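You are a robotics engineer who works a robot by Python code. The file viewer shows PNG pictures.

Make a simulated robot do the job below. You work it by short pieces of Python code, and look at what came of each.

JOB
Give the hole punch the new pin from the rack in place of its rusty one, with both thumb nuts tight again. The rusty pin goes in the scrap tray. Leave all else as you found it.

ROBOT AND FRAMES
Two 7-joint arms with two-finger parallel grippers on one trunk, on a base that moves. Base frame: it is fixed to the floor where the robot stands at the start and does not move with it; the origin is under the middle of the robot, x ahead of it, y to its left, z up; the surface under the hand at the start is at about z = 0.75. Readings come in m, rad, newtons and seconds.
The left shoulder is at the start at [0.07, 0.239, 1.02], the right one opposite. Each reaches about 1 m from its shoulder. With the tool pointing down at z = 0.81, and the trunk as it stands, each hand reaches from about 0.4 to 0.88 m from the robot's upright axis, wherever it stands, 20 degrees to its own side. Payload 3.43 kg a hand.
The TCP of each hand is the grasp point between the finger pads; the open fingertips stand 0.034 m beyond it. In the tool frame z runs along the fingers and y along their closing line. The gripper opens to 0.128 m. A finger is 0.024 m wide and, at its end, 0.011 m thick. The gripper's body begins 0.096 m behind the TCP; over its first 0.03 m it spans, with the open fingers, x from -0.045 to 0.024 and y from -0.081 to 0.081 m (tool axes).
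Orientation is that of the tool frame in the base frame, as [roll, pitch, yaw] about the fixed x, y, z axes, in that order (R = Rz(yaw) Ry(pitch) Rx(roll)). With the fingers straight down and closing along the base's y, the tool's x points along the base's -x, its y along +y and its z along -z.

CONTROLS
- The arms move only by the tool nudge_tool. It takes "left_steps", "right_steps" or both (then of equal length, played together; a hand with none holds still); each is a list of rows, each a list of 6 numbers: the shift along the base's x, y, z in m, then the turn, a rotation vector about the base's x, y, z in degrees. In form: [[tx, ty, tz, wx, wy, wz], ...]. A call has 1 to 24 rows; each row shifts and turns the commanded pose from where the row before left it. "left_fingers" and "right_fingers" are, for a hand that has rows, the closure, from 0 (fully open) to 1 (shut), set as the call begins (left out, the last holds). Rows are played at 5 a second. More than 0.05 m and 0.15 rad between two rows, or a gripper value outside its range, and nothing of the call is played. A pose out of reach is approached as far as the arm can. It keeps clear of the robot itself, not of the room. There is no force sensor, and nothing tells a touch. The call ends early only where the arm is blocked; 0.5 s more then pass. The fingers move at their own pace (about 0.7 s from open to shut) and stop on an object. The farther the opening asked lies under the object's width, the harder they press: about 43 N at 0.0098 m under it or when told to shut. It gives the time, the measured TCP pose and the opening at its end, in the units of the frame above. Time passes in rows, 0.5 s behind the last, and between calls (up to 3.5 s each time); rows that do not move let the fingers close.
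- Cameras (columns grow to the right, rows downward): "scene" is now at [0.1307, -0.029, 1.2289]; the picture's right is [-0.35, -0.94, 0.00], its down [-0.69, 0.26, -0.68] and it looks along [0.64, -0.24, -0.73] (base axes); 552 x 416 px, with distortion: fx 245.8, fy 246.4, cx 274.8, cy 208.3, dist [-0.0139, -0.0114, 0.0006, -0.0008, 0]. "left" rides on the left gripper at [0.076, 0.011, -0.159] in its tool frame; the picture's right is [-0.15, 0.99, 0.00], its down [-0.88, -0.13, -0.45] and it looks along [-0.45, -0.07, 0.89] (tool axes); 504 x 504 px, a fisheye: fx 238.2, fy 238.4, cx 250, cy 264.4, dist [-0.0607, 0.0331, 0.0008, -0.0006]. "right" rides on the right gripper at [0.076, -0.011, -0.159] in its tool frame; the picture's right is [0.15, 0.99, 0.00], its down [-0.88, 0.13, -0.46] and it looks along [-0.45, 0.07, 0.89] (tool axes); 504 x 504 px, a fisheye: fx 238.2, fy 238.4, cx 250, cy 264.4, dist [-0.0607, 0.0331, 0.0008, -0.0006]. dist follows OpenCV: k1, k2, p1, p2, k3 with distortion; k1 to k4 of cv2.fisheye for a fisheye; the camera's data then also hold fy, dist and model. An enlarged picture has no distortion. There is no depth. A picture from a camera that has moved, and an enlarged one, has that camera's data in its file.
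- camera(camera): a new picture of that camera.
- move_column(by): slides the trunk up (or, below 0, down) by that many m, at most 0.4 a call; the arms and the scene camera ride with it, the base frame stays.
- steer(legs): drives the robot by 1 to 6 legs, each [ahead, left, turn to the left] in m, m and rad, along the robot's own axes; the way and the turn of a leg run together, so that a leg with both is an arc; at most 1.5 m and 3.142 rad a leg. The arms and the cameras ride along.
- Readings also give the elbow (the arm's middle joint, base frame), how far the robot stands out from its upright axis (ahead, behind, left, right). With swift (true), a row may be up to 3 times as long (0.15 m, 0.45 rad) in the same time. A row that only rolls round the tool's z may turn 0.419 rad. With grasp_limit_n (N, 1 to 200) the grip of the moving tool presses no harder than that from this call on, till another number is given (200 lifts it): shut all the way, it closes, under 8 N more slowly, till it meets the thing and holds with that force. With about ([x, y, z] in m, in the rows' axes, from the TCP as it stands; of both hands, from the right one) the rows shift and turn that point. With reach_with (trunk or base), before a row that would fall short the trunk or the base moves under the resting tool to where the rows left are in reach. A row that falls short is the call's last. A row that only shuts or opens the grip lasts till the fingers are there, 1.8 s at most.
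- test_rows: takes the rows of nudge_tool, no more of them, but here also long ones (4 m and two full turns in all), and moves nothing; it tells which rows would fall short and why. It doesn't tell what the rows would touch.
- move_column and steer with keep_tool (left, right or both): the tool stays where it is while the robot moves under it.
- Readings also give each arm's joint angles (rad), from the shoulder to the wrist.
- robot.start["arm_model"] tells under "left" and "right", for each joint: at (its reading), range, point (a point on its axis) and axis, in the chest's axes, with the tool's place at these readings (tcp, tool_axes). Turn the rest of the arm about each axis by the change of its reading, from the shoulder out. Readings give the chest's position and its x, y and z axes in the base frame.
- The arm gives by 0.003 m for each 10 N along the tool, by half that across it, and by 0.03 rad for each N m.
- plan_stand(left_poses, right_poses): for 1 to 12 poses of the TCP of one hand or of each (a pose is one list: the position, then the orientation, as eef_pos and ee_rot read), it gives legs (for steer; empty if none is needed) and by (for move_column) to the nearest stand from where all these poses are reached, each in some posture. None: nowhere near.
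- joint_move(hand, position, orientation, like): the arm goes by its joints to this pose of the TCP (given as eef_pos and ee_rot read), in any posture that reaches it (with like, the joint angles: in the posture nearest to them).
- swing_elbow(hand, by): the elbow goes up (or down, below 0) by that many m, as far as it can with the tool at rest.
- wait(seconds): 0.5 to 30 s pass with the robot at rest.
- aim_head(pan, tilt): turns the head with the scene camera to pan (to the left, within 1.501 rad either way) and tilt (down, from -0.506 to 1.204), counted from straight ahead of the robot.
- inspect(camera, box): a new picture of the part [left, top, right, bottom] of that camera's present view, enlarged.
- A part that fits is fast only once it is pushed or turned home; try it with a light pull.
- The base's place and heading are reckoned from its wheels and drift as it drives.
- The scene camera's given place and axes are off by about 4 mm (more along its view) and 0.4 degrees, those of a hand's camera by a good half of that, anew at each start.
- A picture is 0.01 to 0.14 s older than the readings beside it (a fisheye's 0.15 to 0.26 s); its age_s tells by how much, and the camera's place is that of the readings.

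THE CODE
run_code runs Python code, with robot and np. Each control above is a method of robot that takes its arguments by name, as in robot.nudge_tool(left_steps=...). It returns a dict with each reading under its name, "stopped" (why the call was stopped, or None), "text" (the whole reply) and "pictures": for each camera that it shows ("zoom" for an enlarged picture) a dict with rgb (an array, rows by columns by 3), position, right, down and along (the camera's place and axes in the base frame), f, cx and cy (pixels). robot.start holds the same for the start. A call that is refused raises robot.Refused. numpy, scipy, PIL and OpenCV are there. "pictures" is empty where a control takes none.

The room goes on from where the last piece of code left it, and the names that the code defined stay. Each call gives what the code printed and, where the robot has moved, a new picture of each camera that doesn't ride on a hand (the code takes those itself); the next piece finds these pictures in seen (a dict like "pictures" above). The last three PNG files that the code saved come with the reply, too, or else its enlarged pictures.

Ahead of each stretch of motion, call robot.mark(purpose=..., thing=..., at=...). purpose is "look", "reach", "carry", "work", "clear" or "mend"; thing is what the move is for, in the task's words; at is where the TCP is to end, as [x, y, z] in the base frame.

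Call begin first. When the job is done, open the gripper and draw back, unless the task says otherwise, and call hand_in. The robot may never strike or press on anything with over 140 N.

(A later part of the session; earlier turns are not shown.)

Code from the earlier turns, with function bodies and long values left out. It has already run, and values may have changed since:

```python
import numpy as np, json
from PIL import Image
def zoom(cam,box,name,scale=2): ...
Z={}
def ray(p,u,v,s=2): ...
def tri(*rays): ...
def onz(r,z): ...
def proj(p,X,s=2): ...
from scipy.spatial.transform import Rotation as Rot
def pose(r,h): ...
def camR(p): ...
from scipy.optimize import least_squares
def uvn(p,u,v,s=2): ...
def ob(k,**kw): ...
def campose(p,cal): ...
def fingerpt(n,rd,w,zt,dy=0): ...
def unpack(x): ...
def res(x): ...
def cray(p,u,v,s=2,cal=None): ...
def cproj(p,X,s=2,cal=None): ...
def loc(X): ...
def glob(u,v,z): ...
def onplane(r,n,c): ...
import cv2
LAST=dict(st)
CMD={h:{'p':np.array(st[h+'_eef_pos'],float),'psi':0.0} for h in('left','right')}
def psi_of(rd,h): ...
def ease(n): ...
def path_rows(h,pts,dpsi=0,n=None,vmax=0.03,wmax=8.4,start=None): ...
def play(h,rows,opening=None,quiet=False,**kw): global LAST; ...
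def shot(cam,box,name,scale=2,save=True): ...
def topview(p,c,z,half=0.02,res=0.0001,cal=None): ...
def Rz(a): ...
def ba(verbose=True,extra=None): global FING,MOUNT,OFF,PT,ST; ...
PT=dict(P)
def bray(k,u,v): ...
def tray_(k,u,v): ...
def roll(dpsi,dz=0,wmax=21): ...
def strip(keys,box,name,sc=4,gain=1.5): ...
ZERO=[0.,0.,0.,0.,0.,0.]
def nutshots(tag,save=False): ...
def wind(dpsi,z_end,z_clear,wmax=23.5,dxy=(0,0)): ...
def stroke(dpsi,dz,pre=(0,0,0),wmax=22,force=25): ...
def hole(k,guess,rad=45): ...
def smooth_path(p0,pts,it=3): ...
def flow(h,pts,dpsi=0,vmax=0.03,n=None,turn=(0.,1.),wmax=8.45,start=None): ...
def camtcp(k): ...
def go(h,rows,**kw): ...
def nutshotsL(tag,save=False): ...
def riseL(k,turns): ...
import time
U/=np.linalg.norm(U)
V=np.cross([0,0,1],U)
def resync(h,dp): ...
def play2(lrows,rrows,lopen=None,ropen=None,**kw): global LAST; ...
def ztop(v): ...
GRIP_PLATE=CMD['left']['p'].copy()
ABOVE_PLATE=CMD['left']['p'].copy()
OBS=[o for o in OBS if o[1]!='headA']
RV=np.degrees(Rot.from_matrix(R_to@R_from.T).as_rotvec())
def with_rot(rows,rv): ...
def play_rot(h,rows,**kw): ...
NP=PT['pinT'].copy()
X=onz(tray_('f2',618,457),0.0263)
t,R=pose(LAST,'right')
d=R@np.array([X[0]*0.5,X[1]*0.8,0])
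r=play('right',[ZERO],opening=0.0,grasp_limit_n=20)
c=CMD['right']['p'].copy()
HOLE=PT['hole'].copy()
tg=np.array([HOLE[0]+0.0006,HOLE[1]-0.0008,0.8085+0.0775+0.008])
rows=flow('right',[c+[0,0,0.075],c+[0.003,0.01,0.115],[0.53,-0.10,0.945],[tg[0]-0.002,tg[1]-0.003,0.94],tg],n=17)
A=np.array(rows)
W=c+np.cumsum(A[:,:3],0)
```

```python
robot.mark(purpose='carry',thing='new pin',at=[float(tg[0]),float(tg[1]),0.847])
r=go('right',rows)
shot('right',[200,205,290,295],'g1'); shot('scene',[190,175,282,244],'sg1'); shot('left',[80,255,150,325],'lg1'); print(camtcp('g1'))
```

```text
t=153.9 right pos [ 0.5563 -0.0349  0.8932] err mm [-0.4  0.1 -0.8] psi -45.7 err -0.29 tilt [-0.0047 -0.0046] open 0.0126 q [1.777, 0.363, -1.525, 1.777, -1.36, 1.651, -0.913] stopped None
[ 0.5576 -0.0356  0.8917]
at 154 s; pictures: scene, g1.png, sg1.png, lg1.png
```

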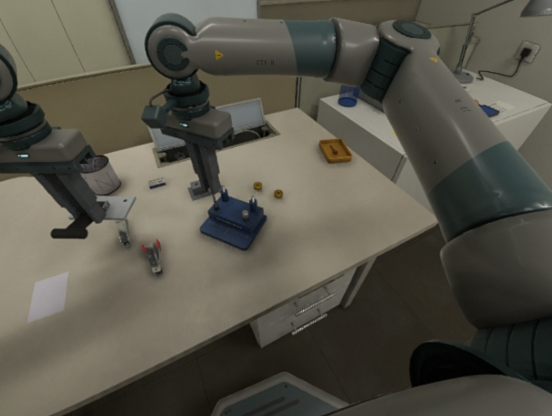

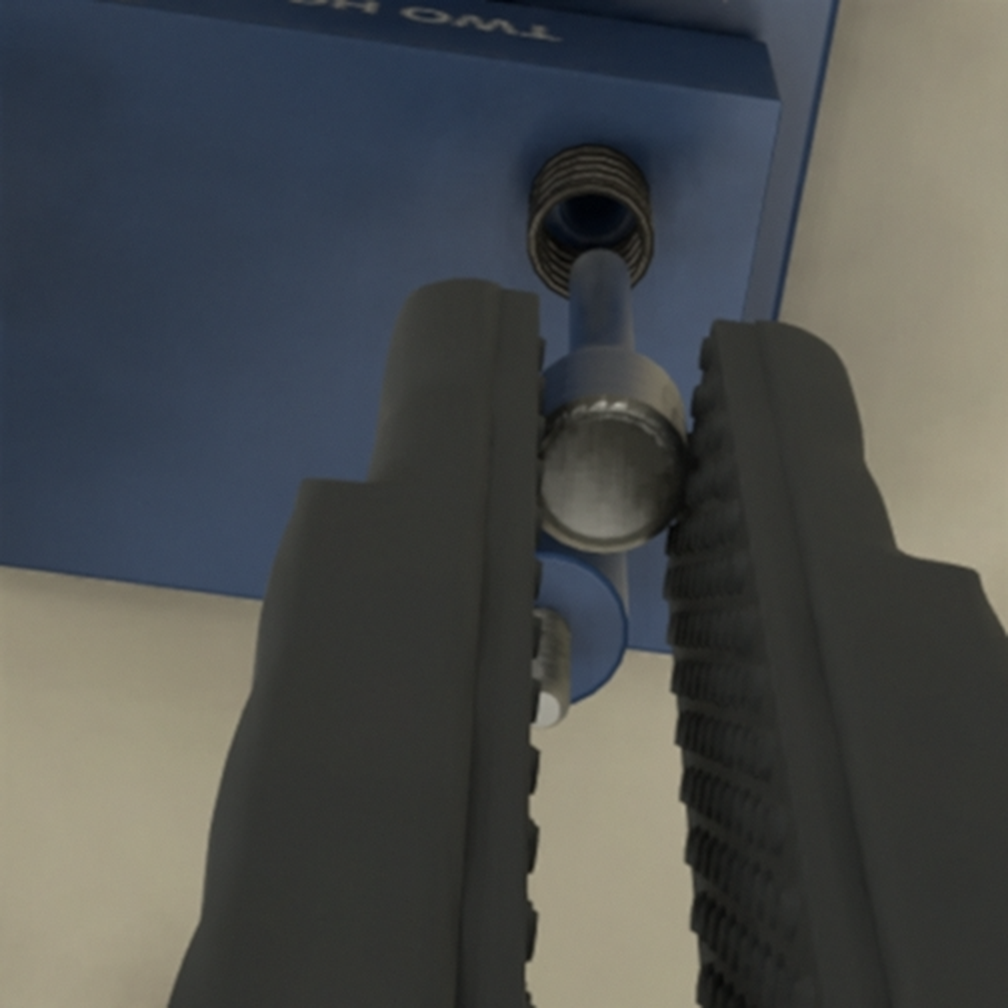

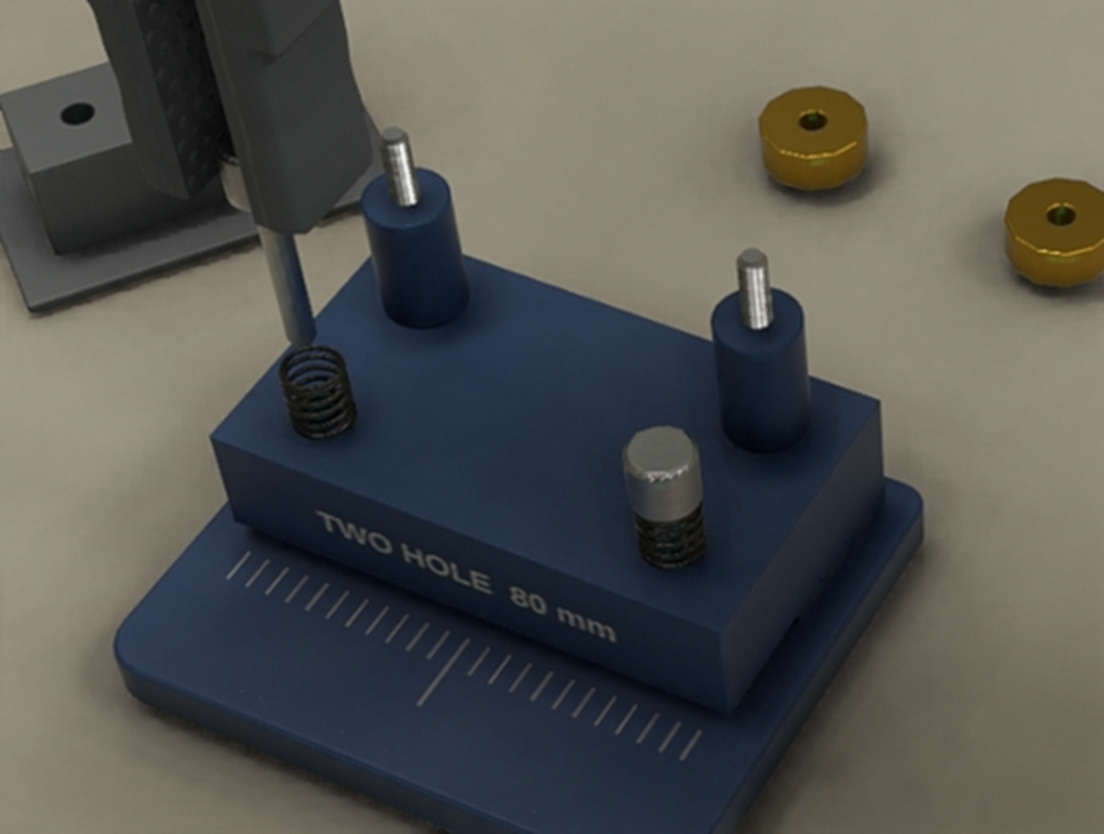

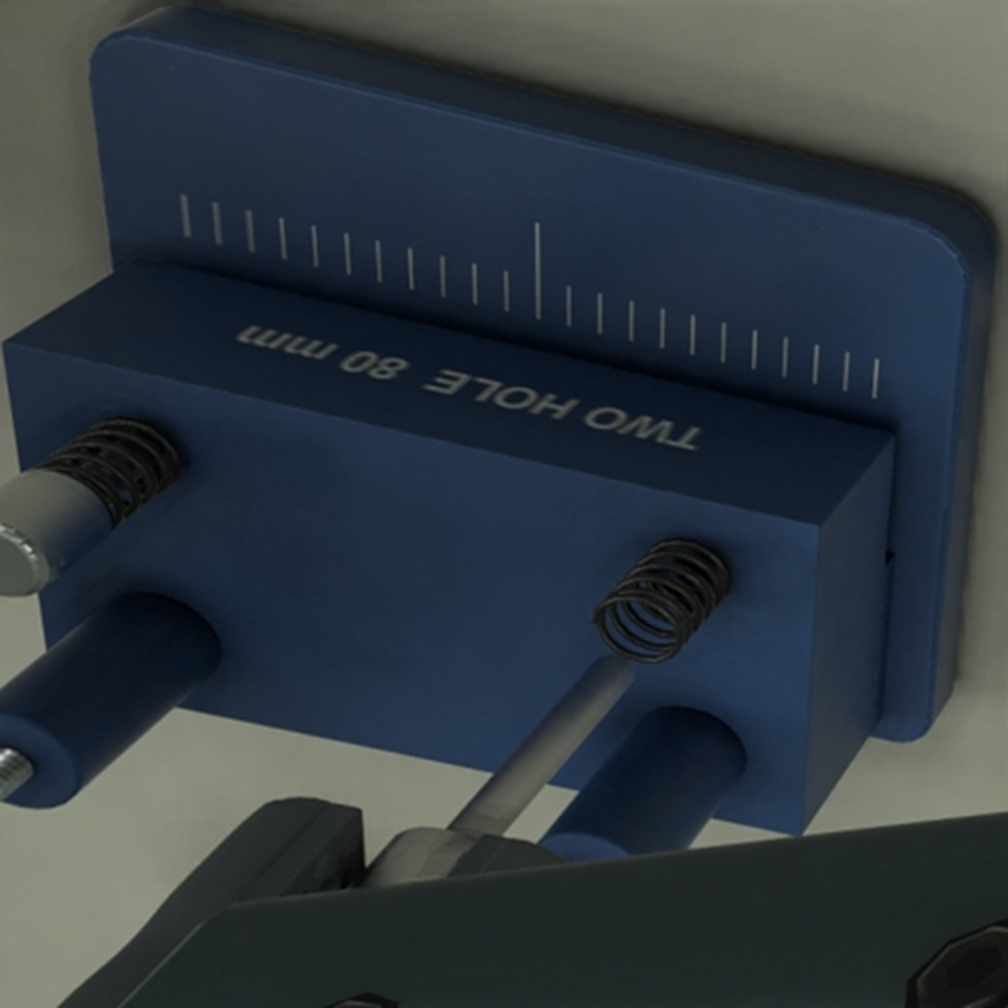

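```python
def pnp(k,obs,o0,R0,ps=0.002,rs=0.003):
    """camera pose of picture k from known points, near (o0,R0)"""
    p=Z[k]
    def f(x):
        o=o0+x[:3]; Rc=Rot.from_rotvec(x[3:]).as_matrix()@R0; r=[]
        for n,uv in obs.items():
            q=Rc.T@(PT[n]-o); r+=list((q[:2]/q[2]-uvn(p,*uv))*p['f']*2/2.0)
        return np.r_[r,x[:3]/ps,x[3:]/rs]
    s=least_squares(f,np.zeros(6),x_scale=0.001); x=s.x
    p['pose']=(o0+x[:3],Rot.from_rotvec(x[3:]).as_matrix()@R0); return np.round(f(x)[:-6]*2,1)
def pray(k,u,v):
    p=Z[k]; o,Rc=p['pose']; n=uvn(p,u,v); d=Rc@np.array([n[0],n[1],1.]); return o,d/np.linalg.norm(d)
def pproj(k,X):
    p=Z[k]; o,Rc=p['pose']; q=Rc.T@(np.array(X)-o)
    return np.array([(p['cx']+p['f']*q[0]/q[2]+0.5)*2-0.5,(p['cy']+p['f']*q[1]/q[2]+0.5)*2-0.5])
T4=Z['sd4']['rd']['time']; SC0=ST[1][(T4,'scene')]; LC0=ST[1][(T4,'left')]
def handcam0(k):
    p=Z[k]; h=p['cam']; t,R=pose(p['rd'],h); t=(t+camtcp(k))/2; return t+R@MOUNT[h][0],R@MOUNT[h][1]
print(pnp('sg1',dict(blFL=(210,438),blFR=(722,632),studL=(394,135),studR=(752,256),good=(661,451),mid0=(418,705),parkL=(812,120),parkR=(1061,214)),*SC0))
print(pnp('lg1',dict(blFL=(820,524),blFR=(3,343),blBL=(803,835),mid0=(537,223),tickL=(877,360),tickR=(183,195)),*LC0))
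print(pnp('g1',dict(blFL=(779,101),studL=(541,708)),*handcam0('g1'),ps=0.001,rs=0.0015))
tipB,e=tri(pray('sg1',300,335),pray('lg1',613,675),pray('g1',599,277)); print(tipB,e,PT['hole']-tipB,'hole px',pproj('g1',PT['hole']))
tipB2,e=tri(pray('sg1',300,335),pray('lg1',613,675)); print(tipB2,e,PT['hole']-tipB2)
print('spring top',tri(pray('sg1',313,370),pray('lg1',641,627),pray('g1',591,247)))
def tight(k,c,half,sc,gain=1.6):
    return cv2.resize(Z[k]['rgb'][(c[1]-half)//2:(c[1]+half)//2,(c[0]-half)//2:(c[0]+half)//2],None,fx=sc,fy=sc,interpolation=cv2.INTER_CUBIC)*gain
Image.fromarray(np.clip(np.vstack([np.hstack([tight('ld4',(620,660),60,7),tight('sd4',(310,360),60,7),tight('d4',(606,280),60,7)]),np.hstack([tight('lg1',(620,660),60,7),tight('sg1',(304,348),60,7),tight('g1',(606,280),60,7)])]),0,255).astype('u1')).save('c1.png')
```

```text
[ 1.8 -0.6 -1.3 -1.  -0.5  0.1 -1.   1.1 -0.9  1.4  1.   0.3  1.  -0.   0.1 -1.1]
[ 0.2  1.1  1.   0.2 -0.3  0.1 -0.4 -1.6 -0.1 -0.1 -0.5  0.2]
[ 1.6 -0.8 -1.2  0.7]
[ 0.5567 -0.034   0.8174] [0.5, 0.4, 0.2] [-0.0006 -0.0002 -0.0236] hole px [594.2752 201.8169]
[ 0.5567 -0.0339  0.8174] [0.4, 0.4] [-0.0006 -0.0004 -0.0237]
spring top (array([ 0.5559, -0.0347,  0.8078]), [0.3, 0.2, 0.4])
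at 154 s; pictures: c1.png
```

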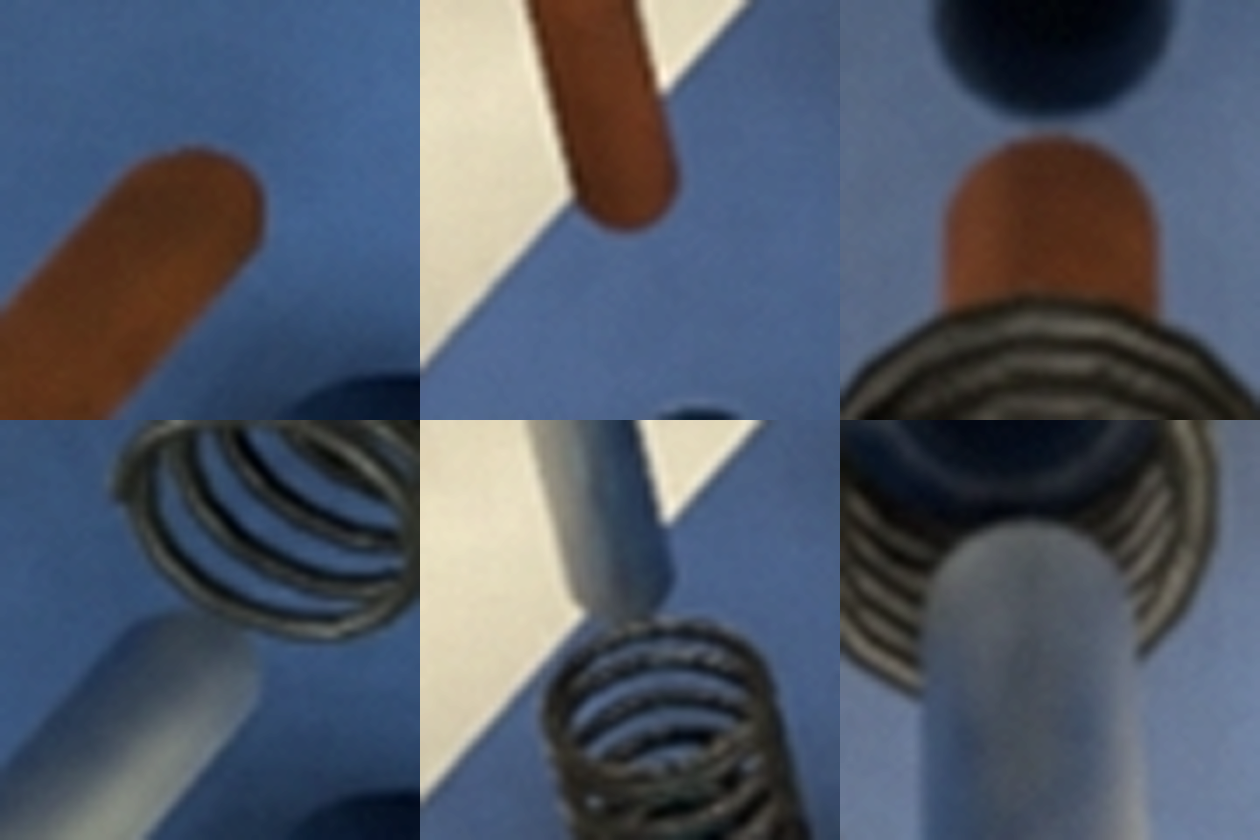

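```python
robot.mark(purpose='work',thing='new pin',at=(CMD['right']['p']+[-0.0006,-0.0004,-0.0476]).tolist())
r=go('right',[[-0.0004,-0.0002,-0.004,0,0,0],[-0.0003,-0.0002,-0.007,0,0,0],[0,0,-0.007,0,0,0],[0,0,-0.005,0,0,0],[0,0,-0.0035,0,0,0],[0,0,-0.0025,0,0,0]])
shot('right',[200,205,290,295],'g2',save=False); shot('scene',[190,175,282,244],'sg2',save=False); shot('left',[80,255,150,325],'lg2',save=False); print(camtcp('g2'))
strip(['ld5','lg2'],(450,450,850,850),'c1',sc=3,gain=1.8); strip(['sg2'],(180,180,480,500),'c2',sc=5,gain=1.8); strip(['g1','g2'],(480,140,760,600),'c3',sc=3,gain=1.8)
```

```text
t=155.5 right pos [ 0.5553 -0.0345  0.8656] err mm [-0.7  0.9  0.6] psi -45.7 err -0.41 tilt [-0.004  -0.0039] open 0.0126 q [1.737, 0.368, -1.546, 1.801, -1.403, 1.621, -0.901] stopped None
[ 0.5559 -0.0352  0.8654]
at 156 s; pictures: scene, c1.png, c2.png, c3.png
```

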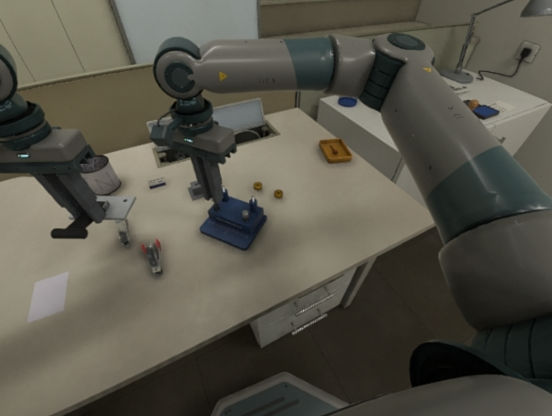

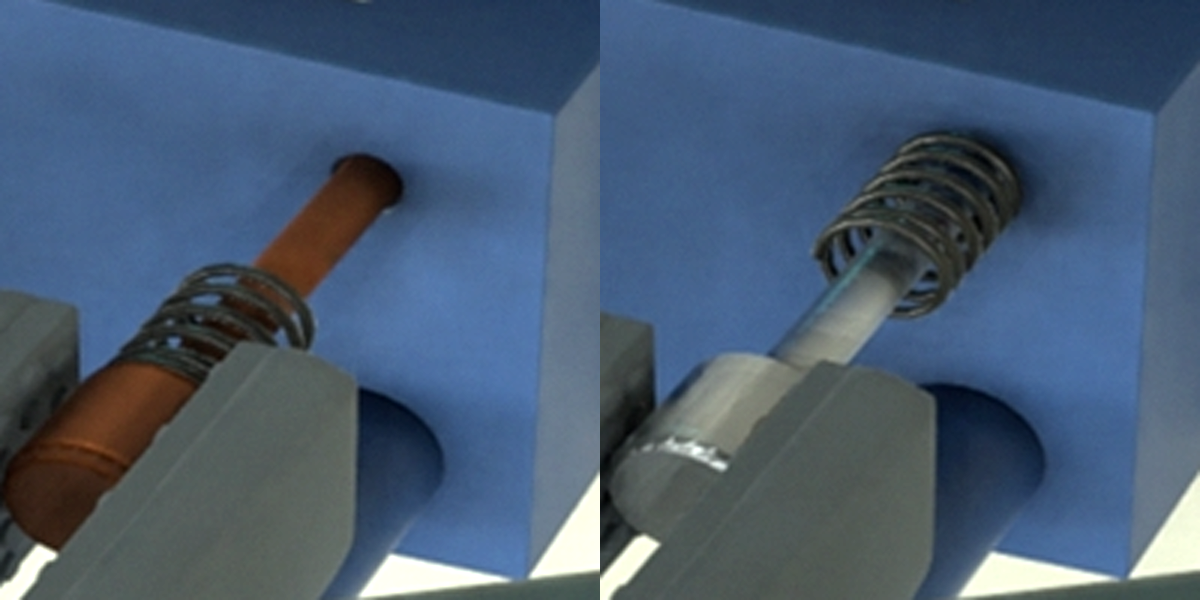

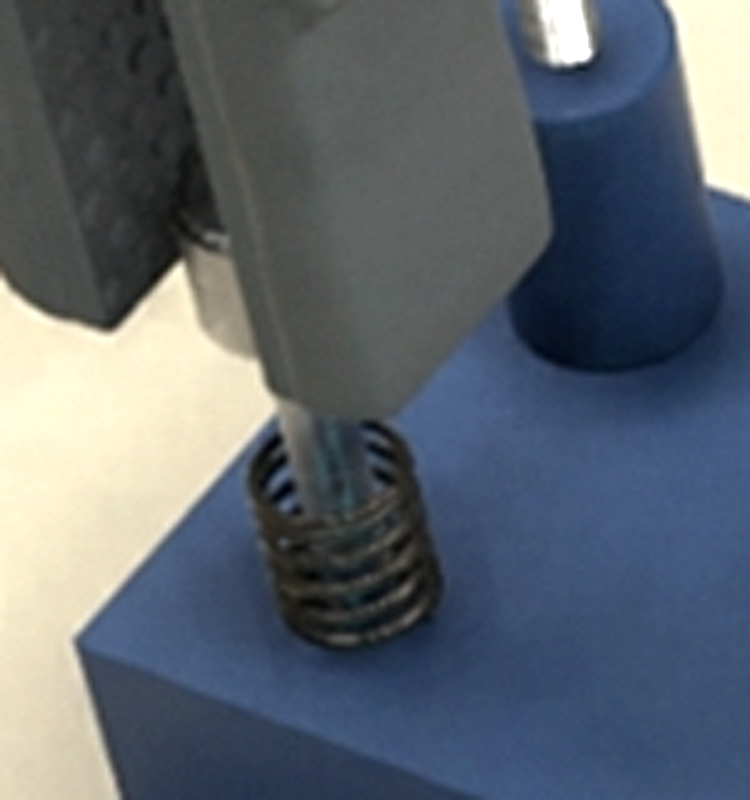

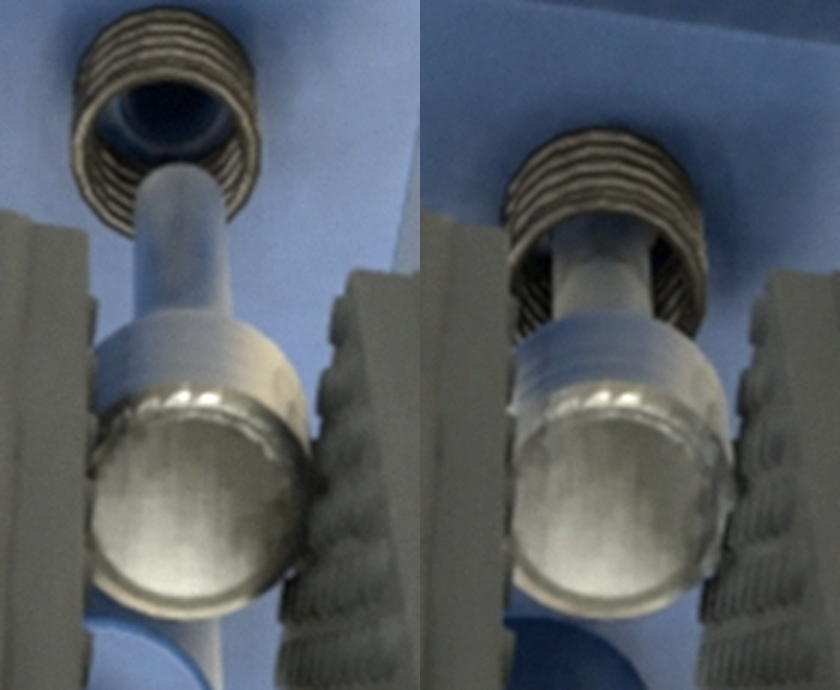

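```python
r=go('right',[[0,0,-0.005,0,0,0],[0,0,-0.007,0,0,0],[0,0,-0.0047,0,0,0],[0,0,-0.0025,0,0,0]])
robot.mark(purpose='clear',thing='new pin',at=(CMD['right']['p']+[0,0,0.04]).tolist())
r=play('right',[ZERO],opening=0.034)
shot('right',[200,205,290,295],'g3',save=False); shot('scene',[190,175,282,244],'sg3',save=False); shot('left',[80,255,150,325],'lg3',save=False)
strip(['ld6','lg3'],(450,450,850,850),'c1',sc=3,gain=1.8); strip(['sd1','sg3'],(180,180,480,500),'c2',sc=4,gain=1.8)
c=CMD['right']['p'].copy(); PL=PT['parkL'].copy()
tgR=np.array([PL[0]+0.0002,PL[1]-0.0002,0.815])
rrows=flow('right',[c+[0,0,0.055],[0.60,-0.10,0.905],[tgR[0]-0.002,tgR[1]+0.003,0.875],tgR],dpsi=12.7-CMD['right']['psi'],n=14,turn=(0.2,0.9))
cl=CMD['left']['p'].copy(); tgL=ABOVE_PLATE+[0,0,0.002]
lrows=[ZERO]*6+flow('left',[[0.53,0.07,0.91],tgL+[0,0.004,0.02],tgL],dpsi=-25,n=15,turn=(0,0.75))
WR=c+np.cumsum(np.array(rrows+[ZERO]*7)[:,:3],0); WL=cl+np.cumsum(np.array(lrows)[:,:3],0)
print(np.hstack([WR,WL,np.linalg.norm((WR-WL)[:,:2],axis=1)[:,None]]).round(3))
```

```text
t=156.6 right pos [ 0.556  -0.0346  0.847 ] err mm [-0.   0.8  1.2] psi -45.7 err -0.29 tilt [-0.0012 -0.0039] open 0.0126 q [1.71, 0.37, -1.56, 1.812, -1.433, 1.602, -0.894] stopped None
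t=157.1 right pos [ 0.5564 -0.0348  0.8464] err mm [0.4 0.6 0.6] psi -45.7 err -0.29 tilt [-0.0012 -0.0039] open 0.0337 q [1.709, 0.37, -1.56, 1.813, -1.433, 1.602, -0.894] stopped None
[[ 0.556 -0.035  0.849  0.545  0.195  0.902  0.231]
 [ 0.556 -0.035  0.858  0.545  0.195  0.902  0.231]
 [ 0.556 -0.036  0.873  0.545  0.195  0.902  0.231]
 [ 0.56  -0.041  0.891  0.545  0.195  0.902  0.236]
 [ 0.571 -0.058  0.902  0.545  0.195  0.902  0.254]
 [ 0.586 -0.08   0.903  0.545  0.195  0.902  0.278]
 [ 0.601 -0.103  0.9    0.545  0.192  0.902  0.3  ]
 [ 0.616 -0.125  0.892  0.544  0.184  0.903  0.317]
 [ 0.628 -0.145  0.88   0.542  0.17   0.904  0.327]
 [ 0.636 -0.157  0.861  0.54   0.152  0.905  0.324]
 [ 0.638 -0.161  0.842  0.537  0.131  0.906  0.308]
 [ 0.639 -0.161  0.827  0.534  0.106  0.907  0.287]
 [ 0.639 -0.162  0.818  0.531  0.08   0.908  0.264]
 [ 0.639 -0.162  0.815  0.529  0.053  0.909  0.241]
 [ 0.639 -0.162  0.815  0.526  0.026  0.909  0.22 ]
 [ 0.639 -0.162  0.815  0.524  0.002  0.909  0.2  ]
 [ 0.639 -0.162  0.815  0.522 -0.02   0.907  0.184]
 [ 0.639 -0.162  0.815  0.52  -0.038  0.905  0.172]
 [ 0.639 -0.162  0.815  0.52  -0.05   0.898  0.164]
 [ 0.639 -0.162  0.815  0.519 -0.052  0.89   0.162]
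 [ 0.639 -0.162  0.815  0.519 -0.053  0.888  0.162]]
at 157 s; pictures: scene, c1.png, c2.png
```

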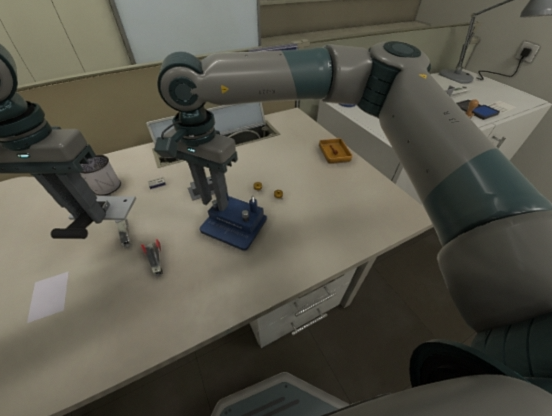

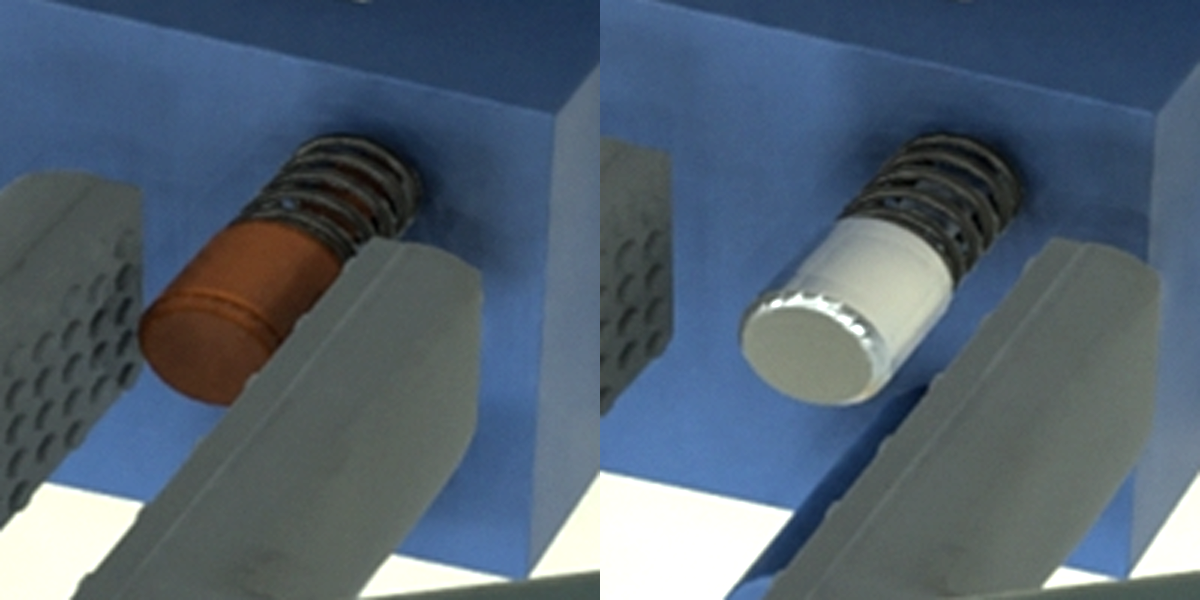

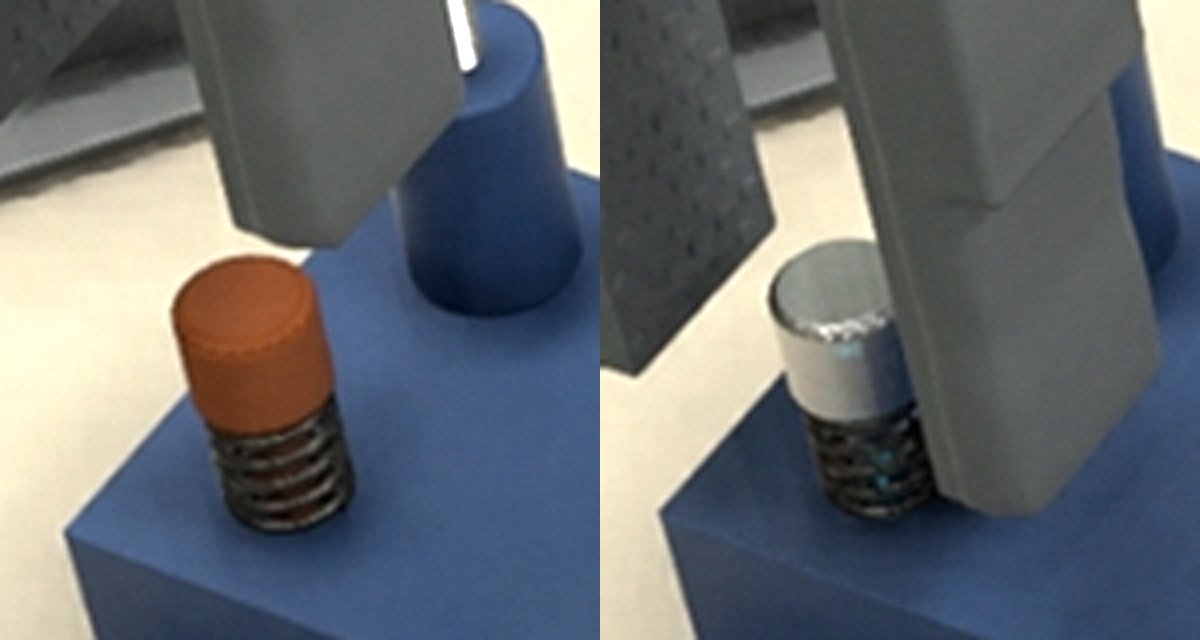

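```python
robot.mark(purpose='carry',thing='lever plate of the hole punch',at=GRIP_PLATE.tolist())
r=play2(lrows,rrows)
shot('left',[150,160,350,360],'lh1'); shot('scene',[185,165,295,248],'sh1'); shot('right',[330,100,480,250],'rh1'); print(camtcp('lh1'),camtcp('lc4'),camtcp('lc3'))
```

```text
t=162.7 left pos [ 0.5188 -0.0525  0.8882] err mm [-0.6  0.3  0.7] psi -45.7 err 0.22 tilt [ 0.001  -0.0004] open 0.0212 q [1.733, 0.18, -1.466, 1.763, 1.749, -1.672, 0.806] stopped None
t=162.7 right pos [ 0.6395 -0.1624  0.8135] err mm [ 0.3 -0.4 -1.5] psi 12.7 err -0.63 tilt [-0.0014 -0.003 ] open 0.0337 q [1.611, 0.569, -1.527, 1.648, -1.536, 1.634, -2.274] stopped None
[ 0.5185 -0.0505  0.8888] [ 0.5184 -0.0508  0.887 ] [ 0.5183 -0.0493  0.8675]
at 163 s; pictures: scene, lh1.png, sh1.png, rh1.png
```

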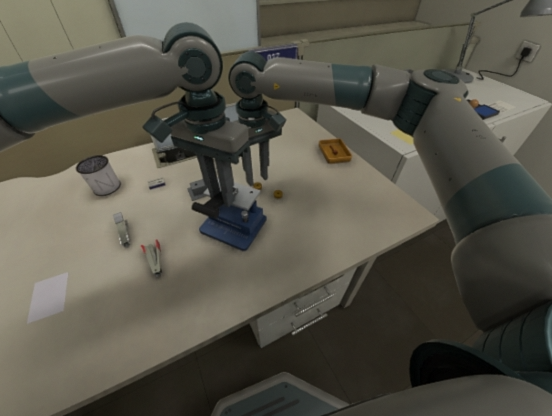

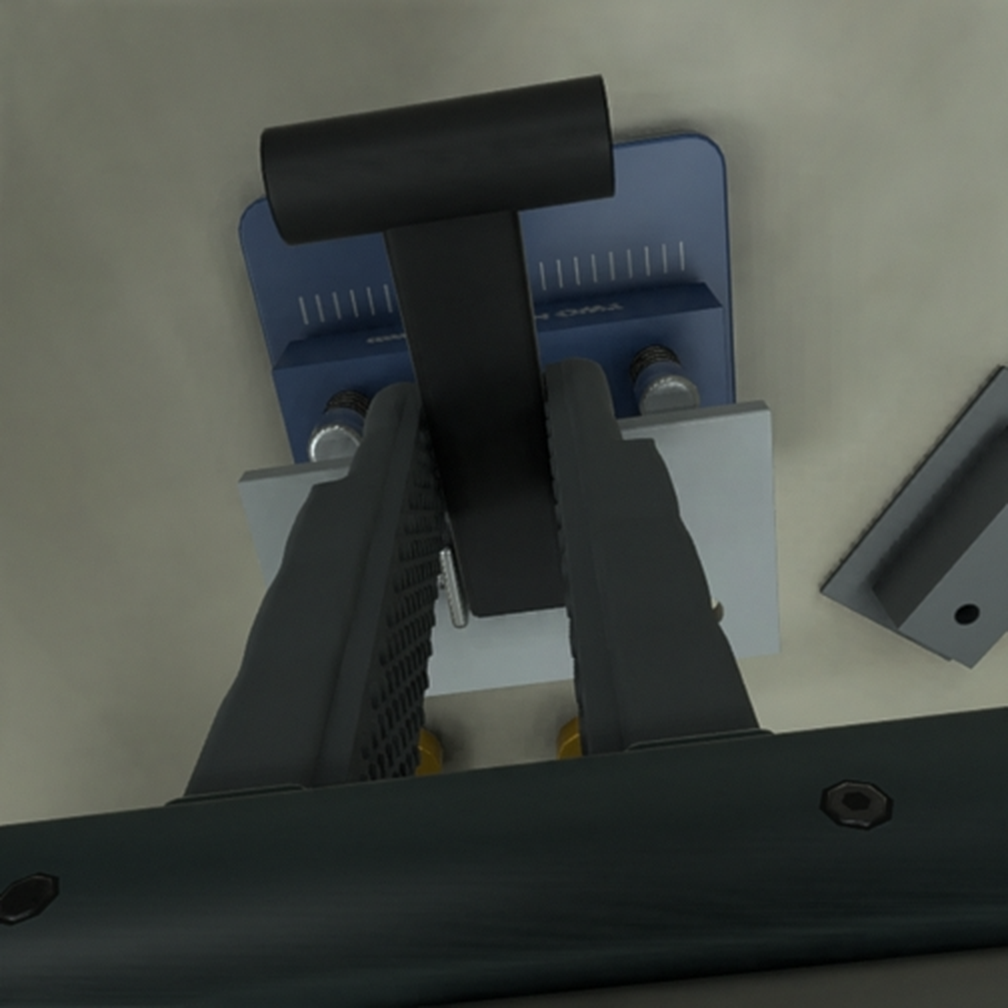

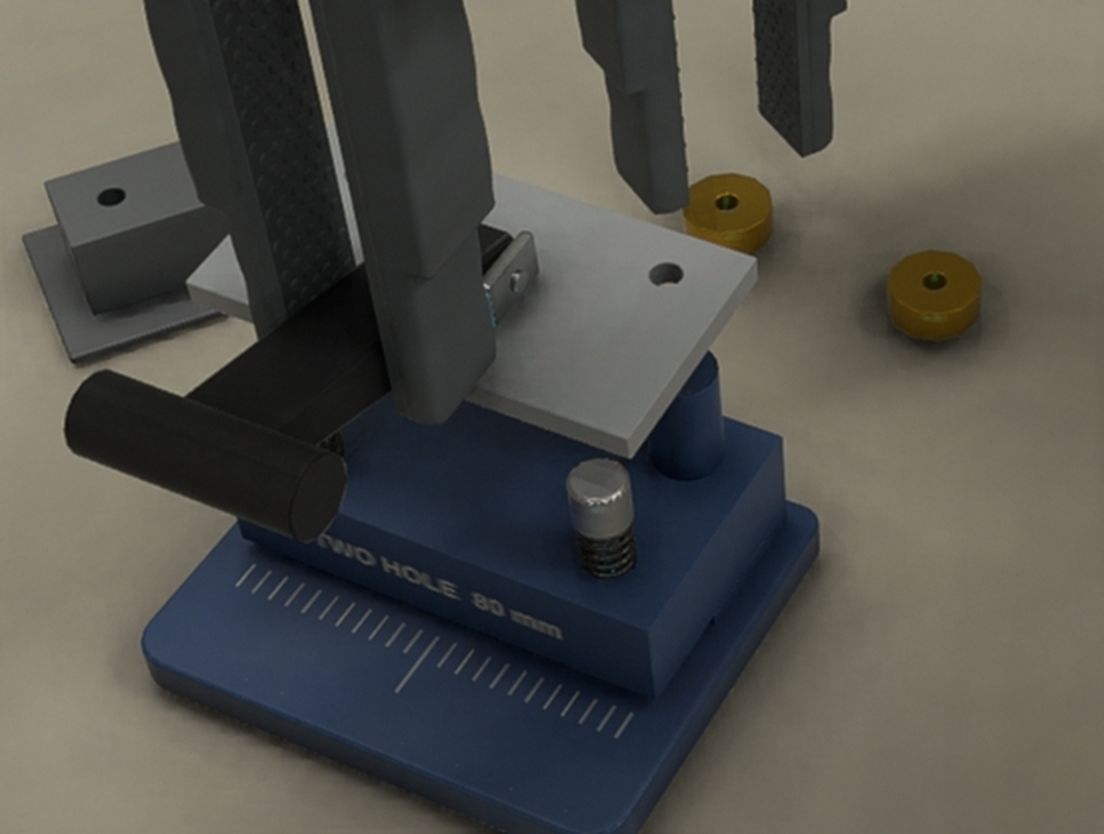

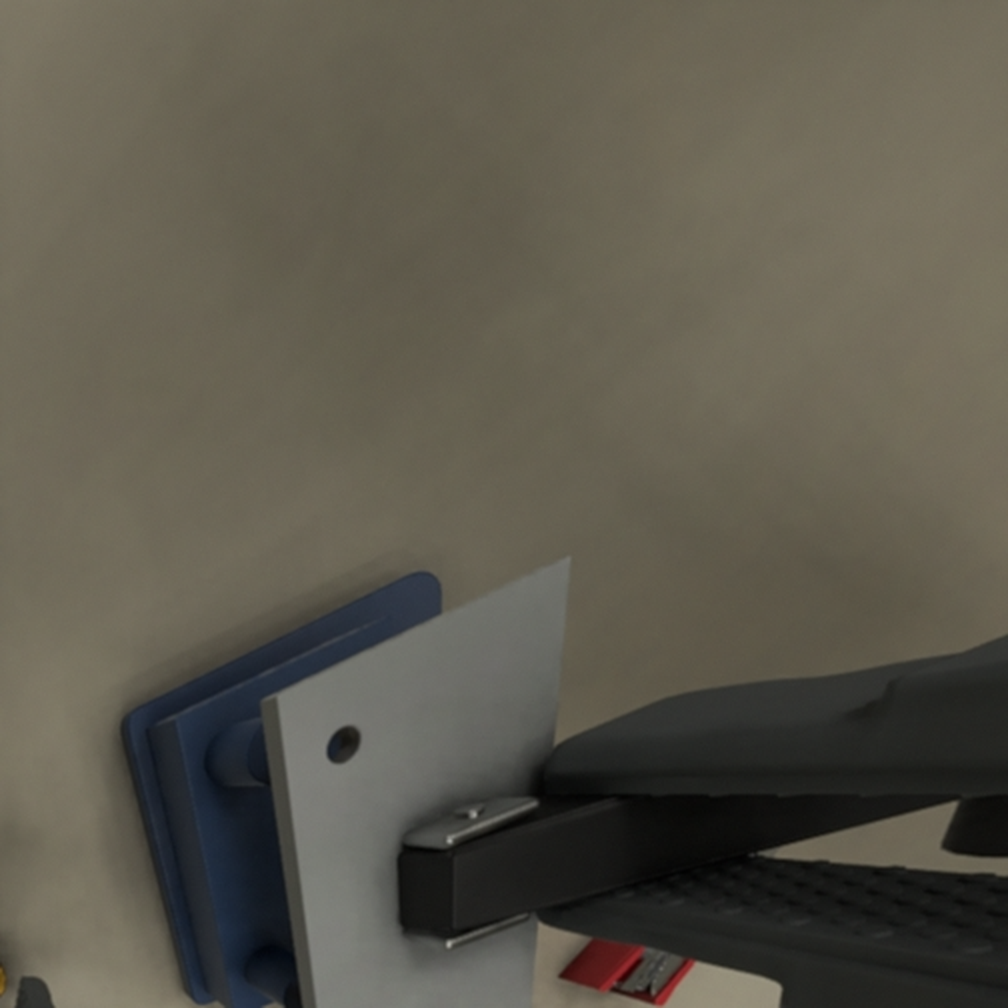

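```python
shot('right',[345,190,445,290],'rh1b')
shot('left',[205,205,305,305],'lh1b'); 
```

```text
at 163 s; pictures: rh1b.png, lh1b.png
```

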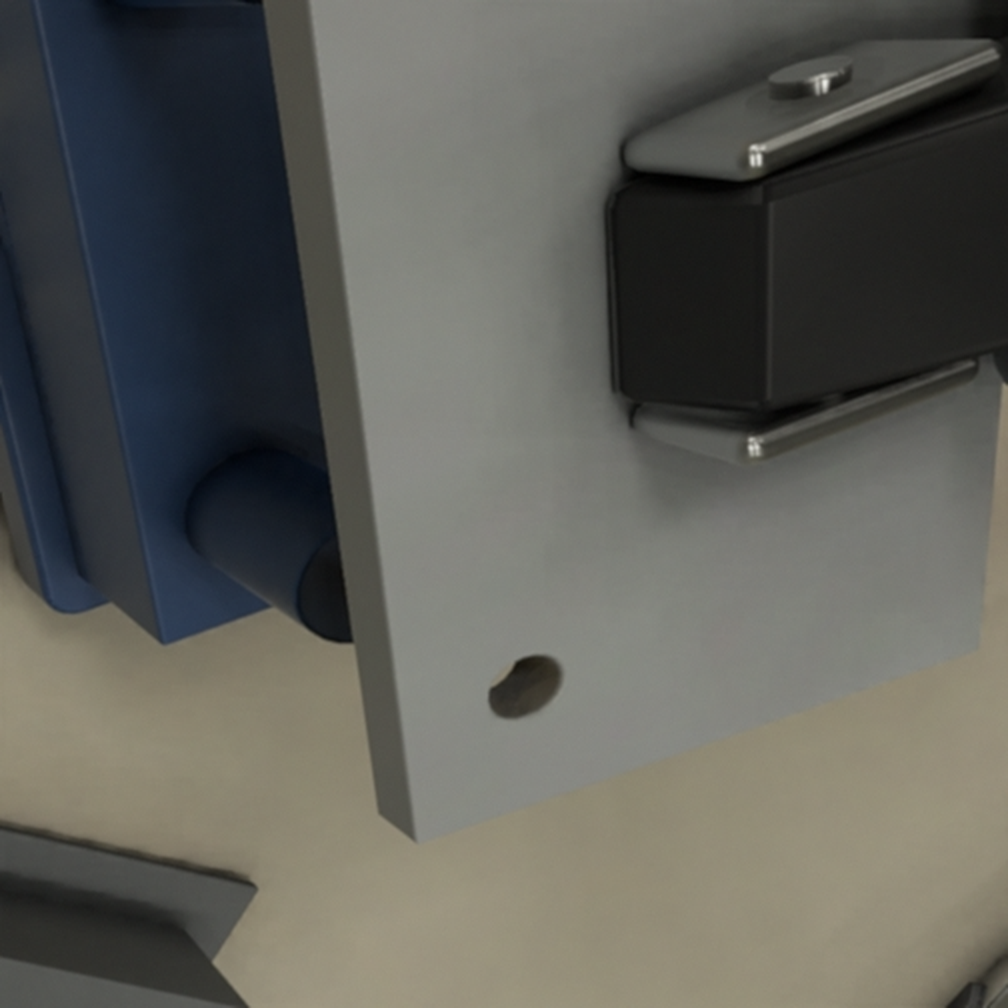

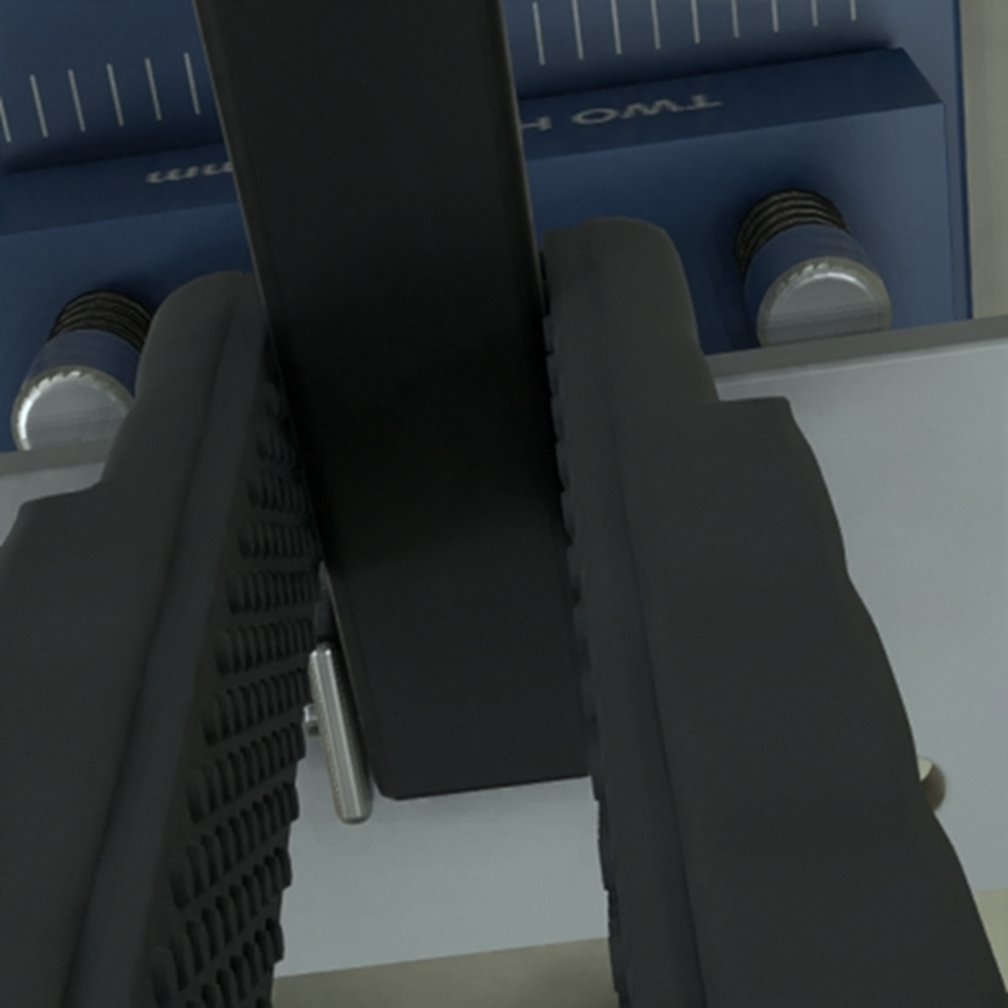

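```python
ob('sh1',hFR=(629,438),hBR=(756,259),hFL=(188,282),holeR=(666,273),blFR=(649,630),mid0=(397,692),tickR=(617,737),tickL=(237,586),good=(598,479),parkL=(727,202),parkR=(934,281),blBR=(783,436))
ob('lh1',hFR=(240,479,1.5),hFL=(771,409,1.5),hBL=(780,654,1.5),blFL=(722,306,1.5),blFR=(274,369,1.5),tickL=(682,242,1.5),tickR=(301,297,1.5),good=(334,445,2.5),rackH=(967,614,1.5))
ob('lh1b',blFL=(944,103))
ob('rh1',hFR=(571,557),hBR=(275,700),holeR=(344,744),blBR=(175,719))
ob('rh1b',hFL=(980,648,3),hBL=(417,843,3),blBL=(165,644,3))
ob('sd1',blBR=(879,410)); ob('sd4',blBR=(880,412)); ob('lc1',rackH=(940,581,1.5)); ob('rc1',rackH=(492,608,1.5)); ob('sb8',rackH=(156,306)); ob('sb1',rackH=(156,251))
t0=time.time(); ba(verbose=False); print(time.time()-t0)
O=(PT['studL']+PT['studR'])/2; O[2]=0.7502
for n in('studL','studR','holeR','hFR','hFL','hBR','hBL','qFR','qFL','qBR','qBL','plFR','plFL','plBR','plBL'): print(n,PT[n],loc(PT[n]).round(1))
print('holeL',loc(onz(bray('rh1b',526,686),PT['holeR'][2])))
T=LAST['time']; 
for h in('left','right'):
    t,R,op=ST[0][(T,h)]; print(h,t,t-CMD[h]['p'],R[:2,2])
def resid(keys):
    for k,n,u,v,sg in OBS:
        if k in keys and n[0]!='F':
            p=Z[k]; p['pose']=ST[1][(p['rd']['time'],p['cam'])]; e=pproj(k,PT[n])-(u,v)
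            if np.abs(e).max()>2.5: print(k,n,e.round(1))
resid(['sh1','lh1','rh1','rh1b','lh1b'])
```

```text
20.37570858001709
studL [ 0.5824 -0.0611  0.8385] [40.  -0.3 88.3]
studR [ 0.5247 -0.1164  0.8386] [-40.    0.3  88.4]
holeR [ 0.5265 -0.1164  0.8508] [-38.7  -0.9 100.6]
hFR [ 0.4832 -0.0947  0.8488] [-54.5  44.9  98.6]
hFL [ 0.5631 -0.017   0.8492] [56.9 44.7 99. ]
hBR [ 0.5246 -0.1365  0.8502] [-54. -14. 100.]
hBL [ 0.6039 -0.0595  0.8516] [ 56.5 -14.2 101.4]
qFR [ 0.4815 -0.0939  0.8265] [-55.1  46.7  76.3]
qFL [ 0.5618 -0.0162  0.8269] [56.6 46.2 76.7]
qBR [ 0.5223 -0.1361  0.8294] [-55.4 -12.   79.2]
qBL [ 0.6023 -0.0577  0.83  ] [ 56.6 -11.8  79.8]
plFR [ 0.4816 -0.0947  0.8282] [-55.7  46.   78. ]
plFL [ 0.5606 -0.0162  0.8281] [55.8 47.  77.9]
plBR [ 0.523  -0.1367  0.8283] [-55.3 -13.   78.1]
plBL [ 0.6019 -0.058   0.8282] [ 56.1 -11.7  78. ]
holeL [ 40.8673  -1.1118 100.6161]
left [ 0.5187 -0.0521  0.8883] [-0.0007  0.0007  0.0008] [ 0.0004 -0.001 ]
right [ 0.6391 -0.1625  0.8149] [-0.0001 -0.0005 -0.0001] [-0.0016 -0.0027]
sh1 hFL [ 3.1 -0.2]
lh1 good [2.6 5.8]
at 163 s; pictures: none, as the robot has not moved
```

```python
d=(-0.9*U+1.3*V)/1000
robot.mark(purpose='carry',thing='lever plate of the hole punch',at=(CMD['left']['p']+d+[0,0,-0.022]).tolist())
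r=go('left',[[float(d[0]*0.6),float(d[1]*0.6),-0.001,0,0,0],[float(d[0]*0.4),float(d[1]*0.4),-0.002,0,0,0],[0,0,-0.0025,0,0,0],[0,0,-0.003,0,0,0],[0,0,-0.003,0,0,0]])
shot('left',[150,160,350,360],'lh2',save=False); shot('scene',[185,165,295,248],'sh2'); shot('right',[315,165,435,285],'rh2'); print(camtcp('lh2'))
```

```text
t=164.0 left pos [ 0.5178 -0.0517  0.8764] err mm [-0.1  0.8  0.4] psi -45.7 err 0.22 tilt [0.0003 0.0003] open 0.0212 q [1.719, 0.18, -1.475, 1.775, 1.733, -1.662, 0.815] stopped None
[ 0.5188 -0.0508  0.8791]
at 164 s; pictures: scene, sh2.png, rh2.png
```

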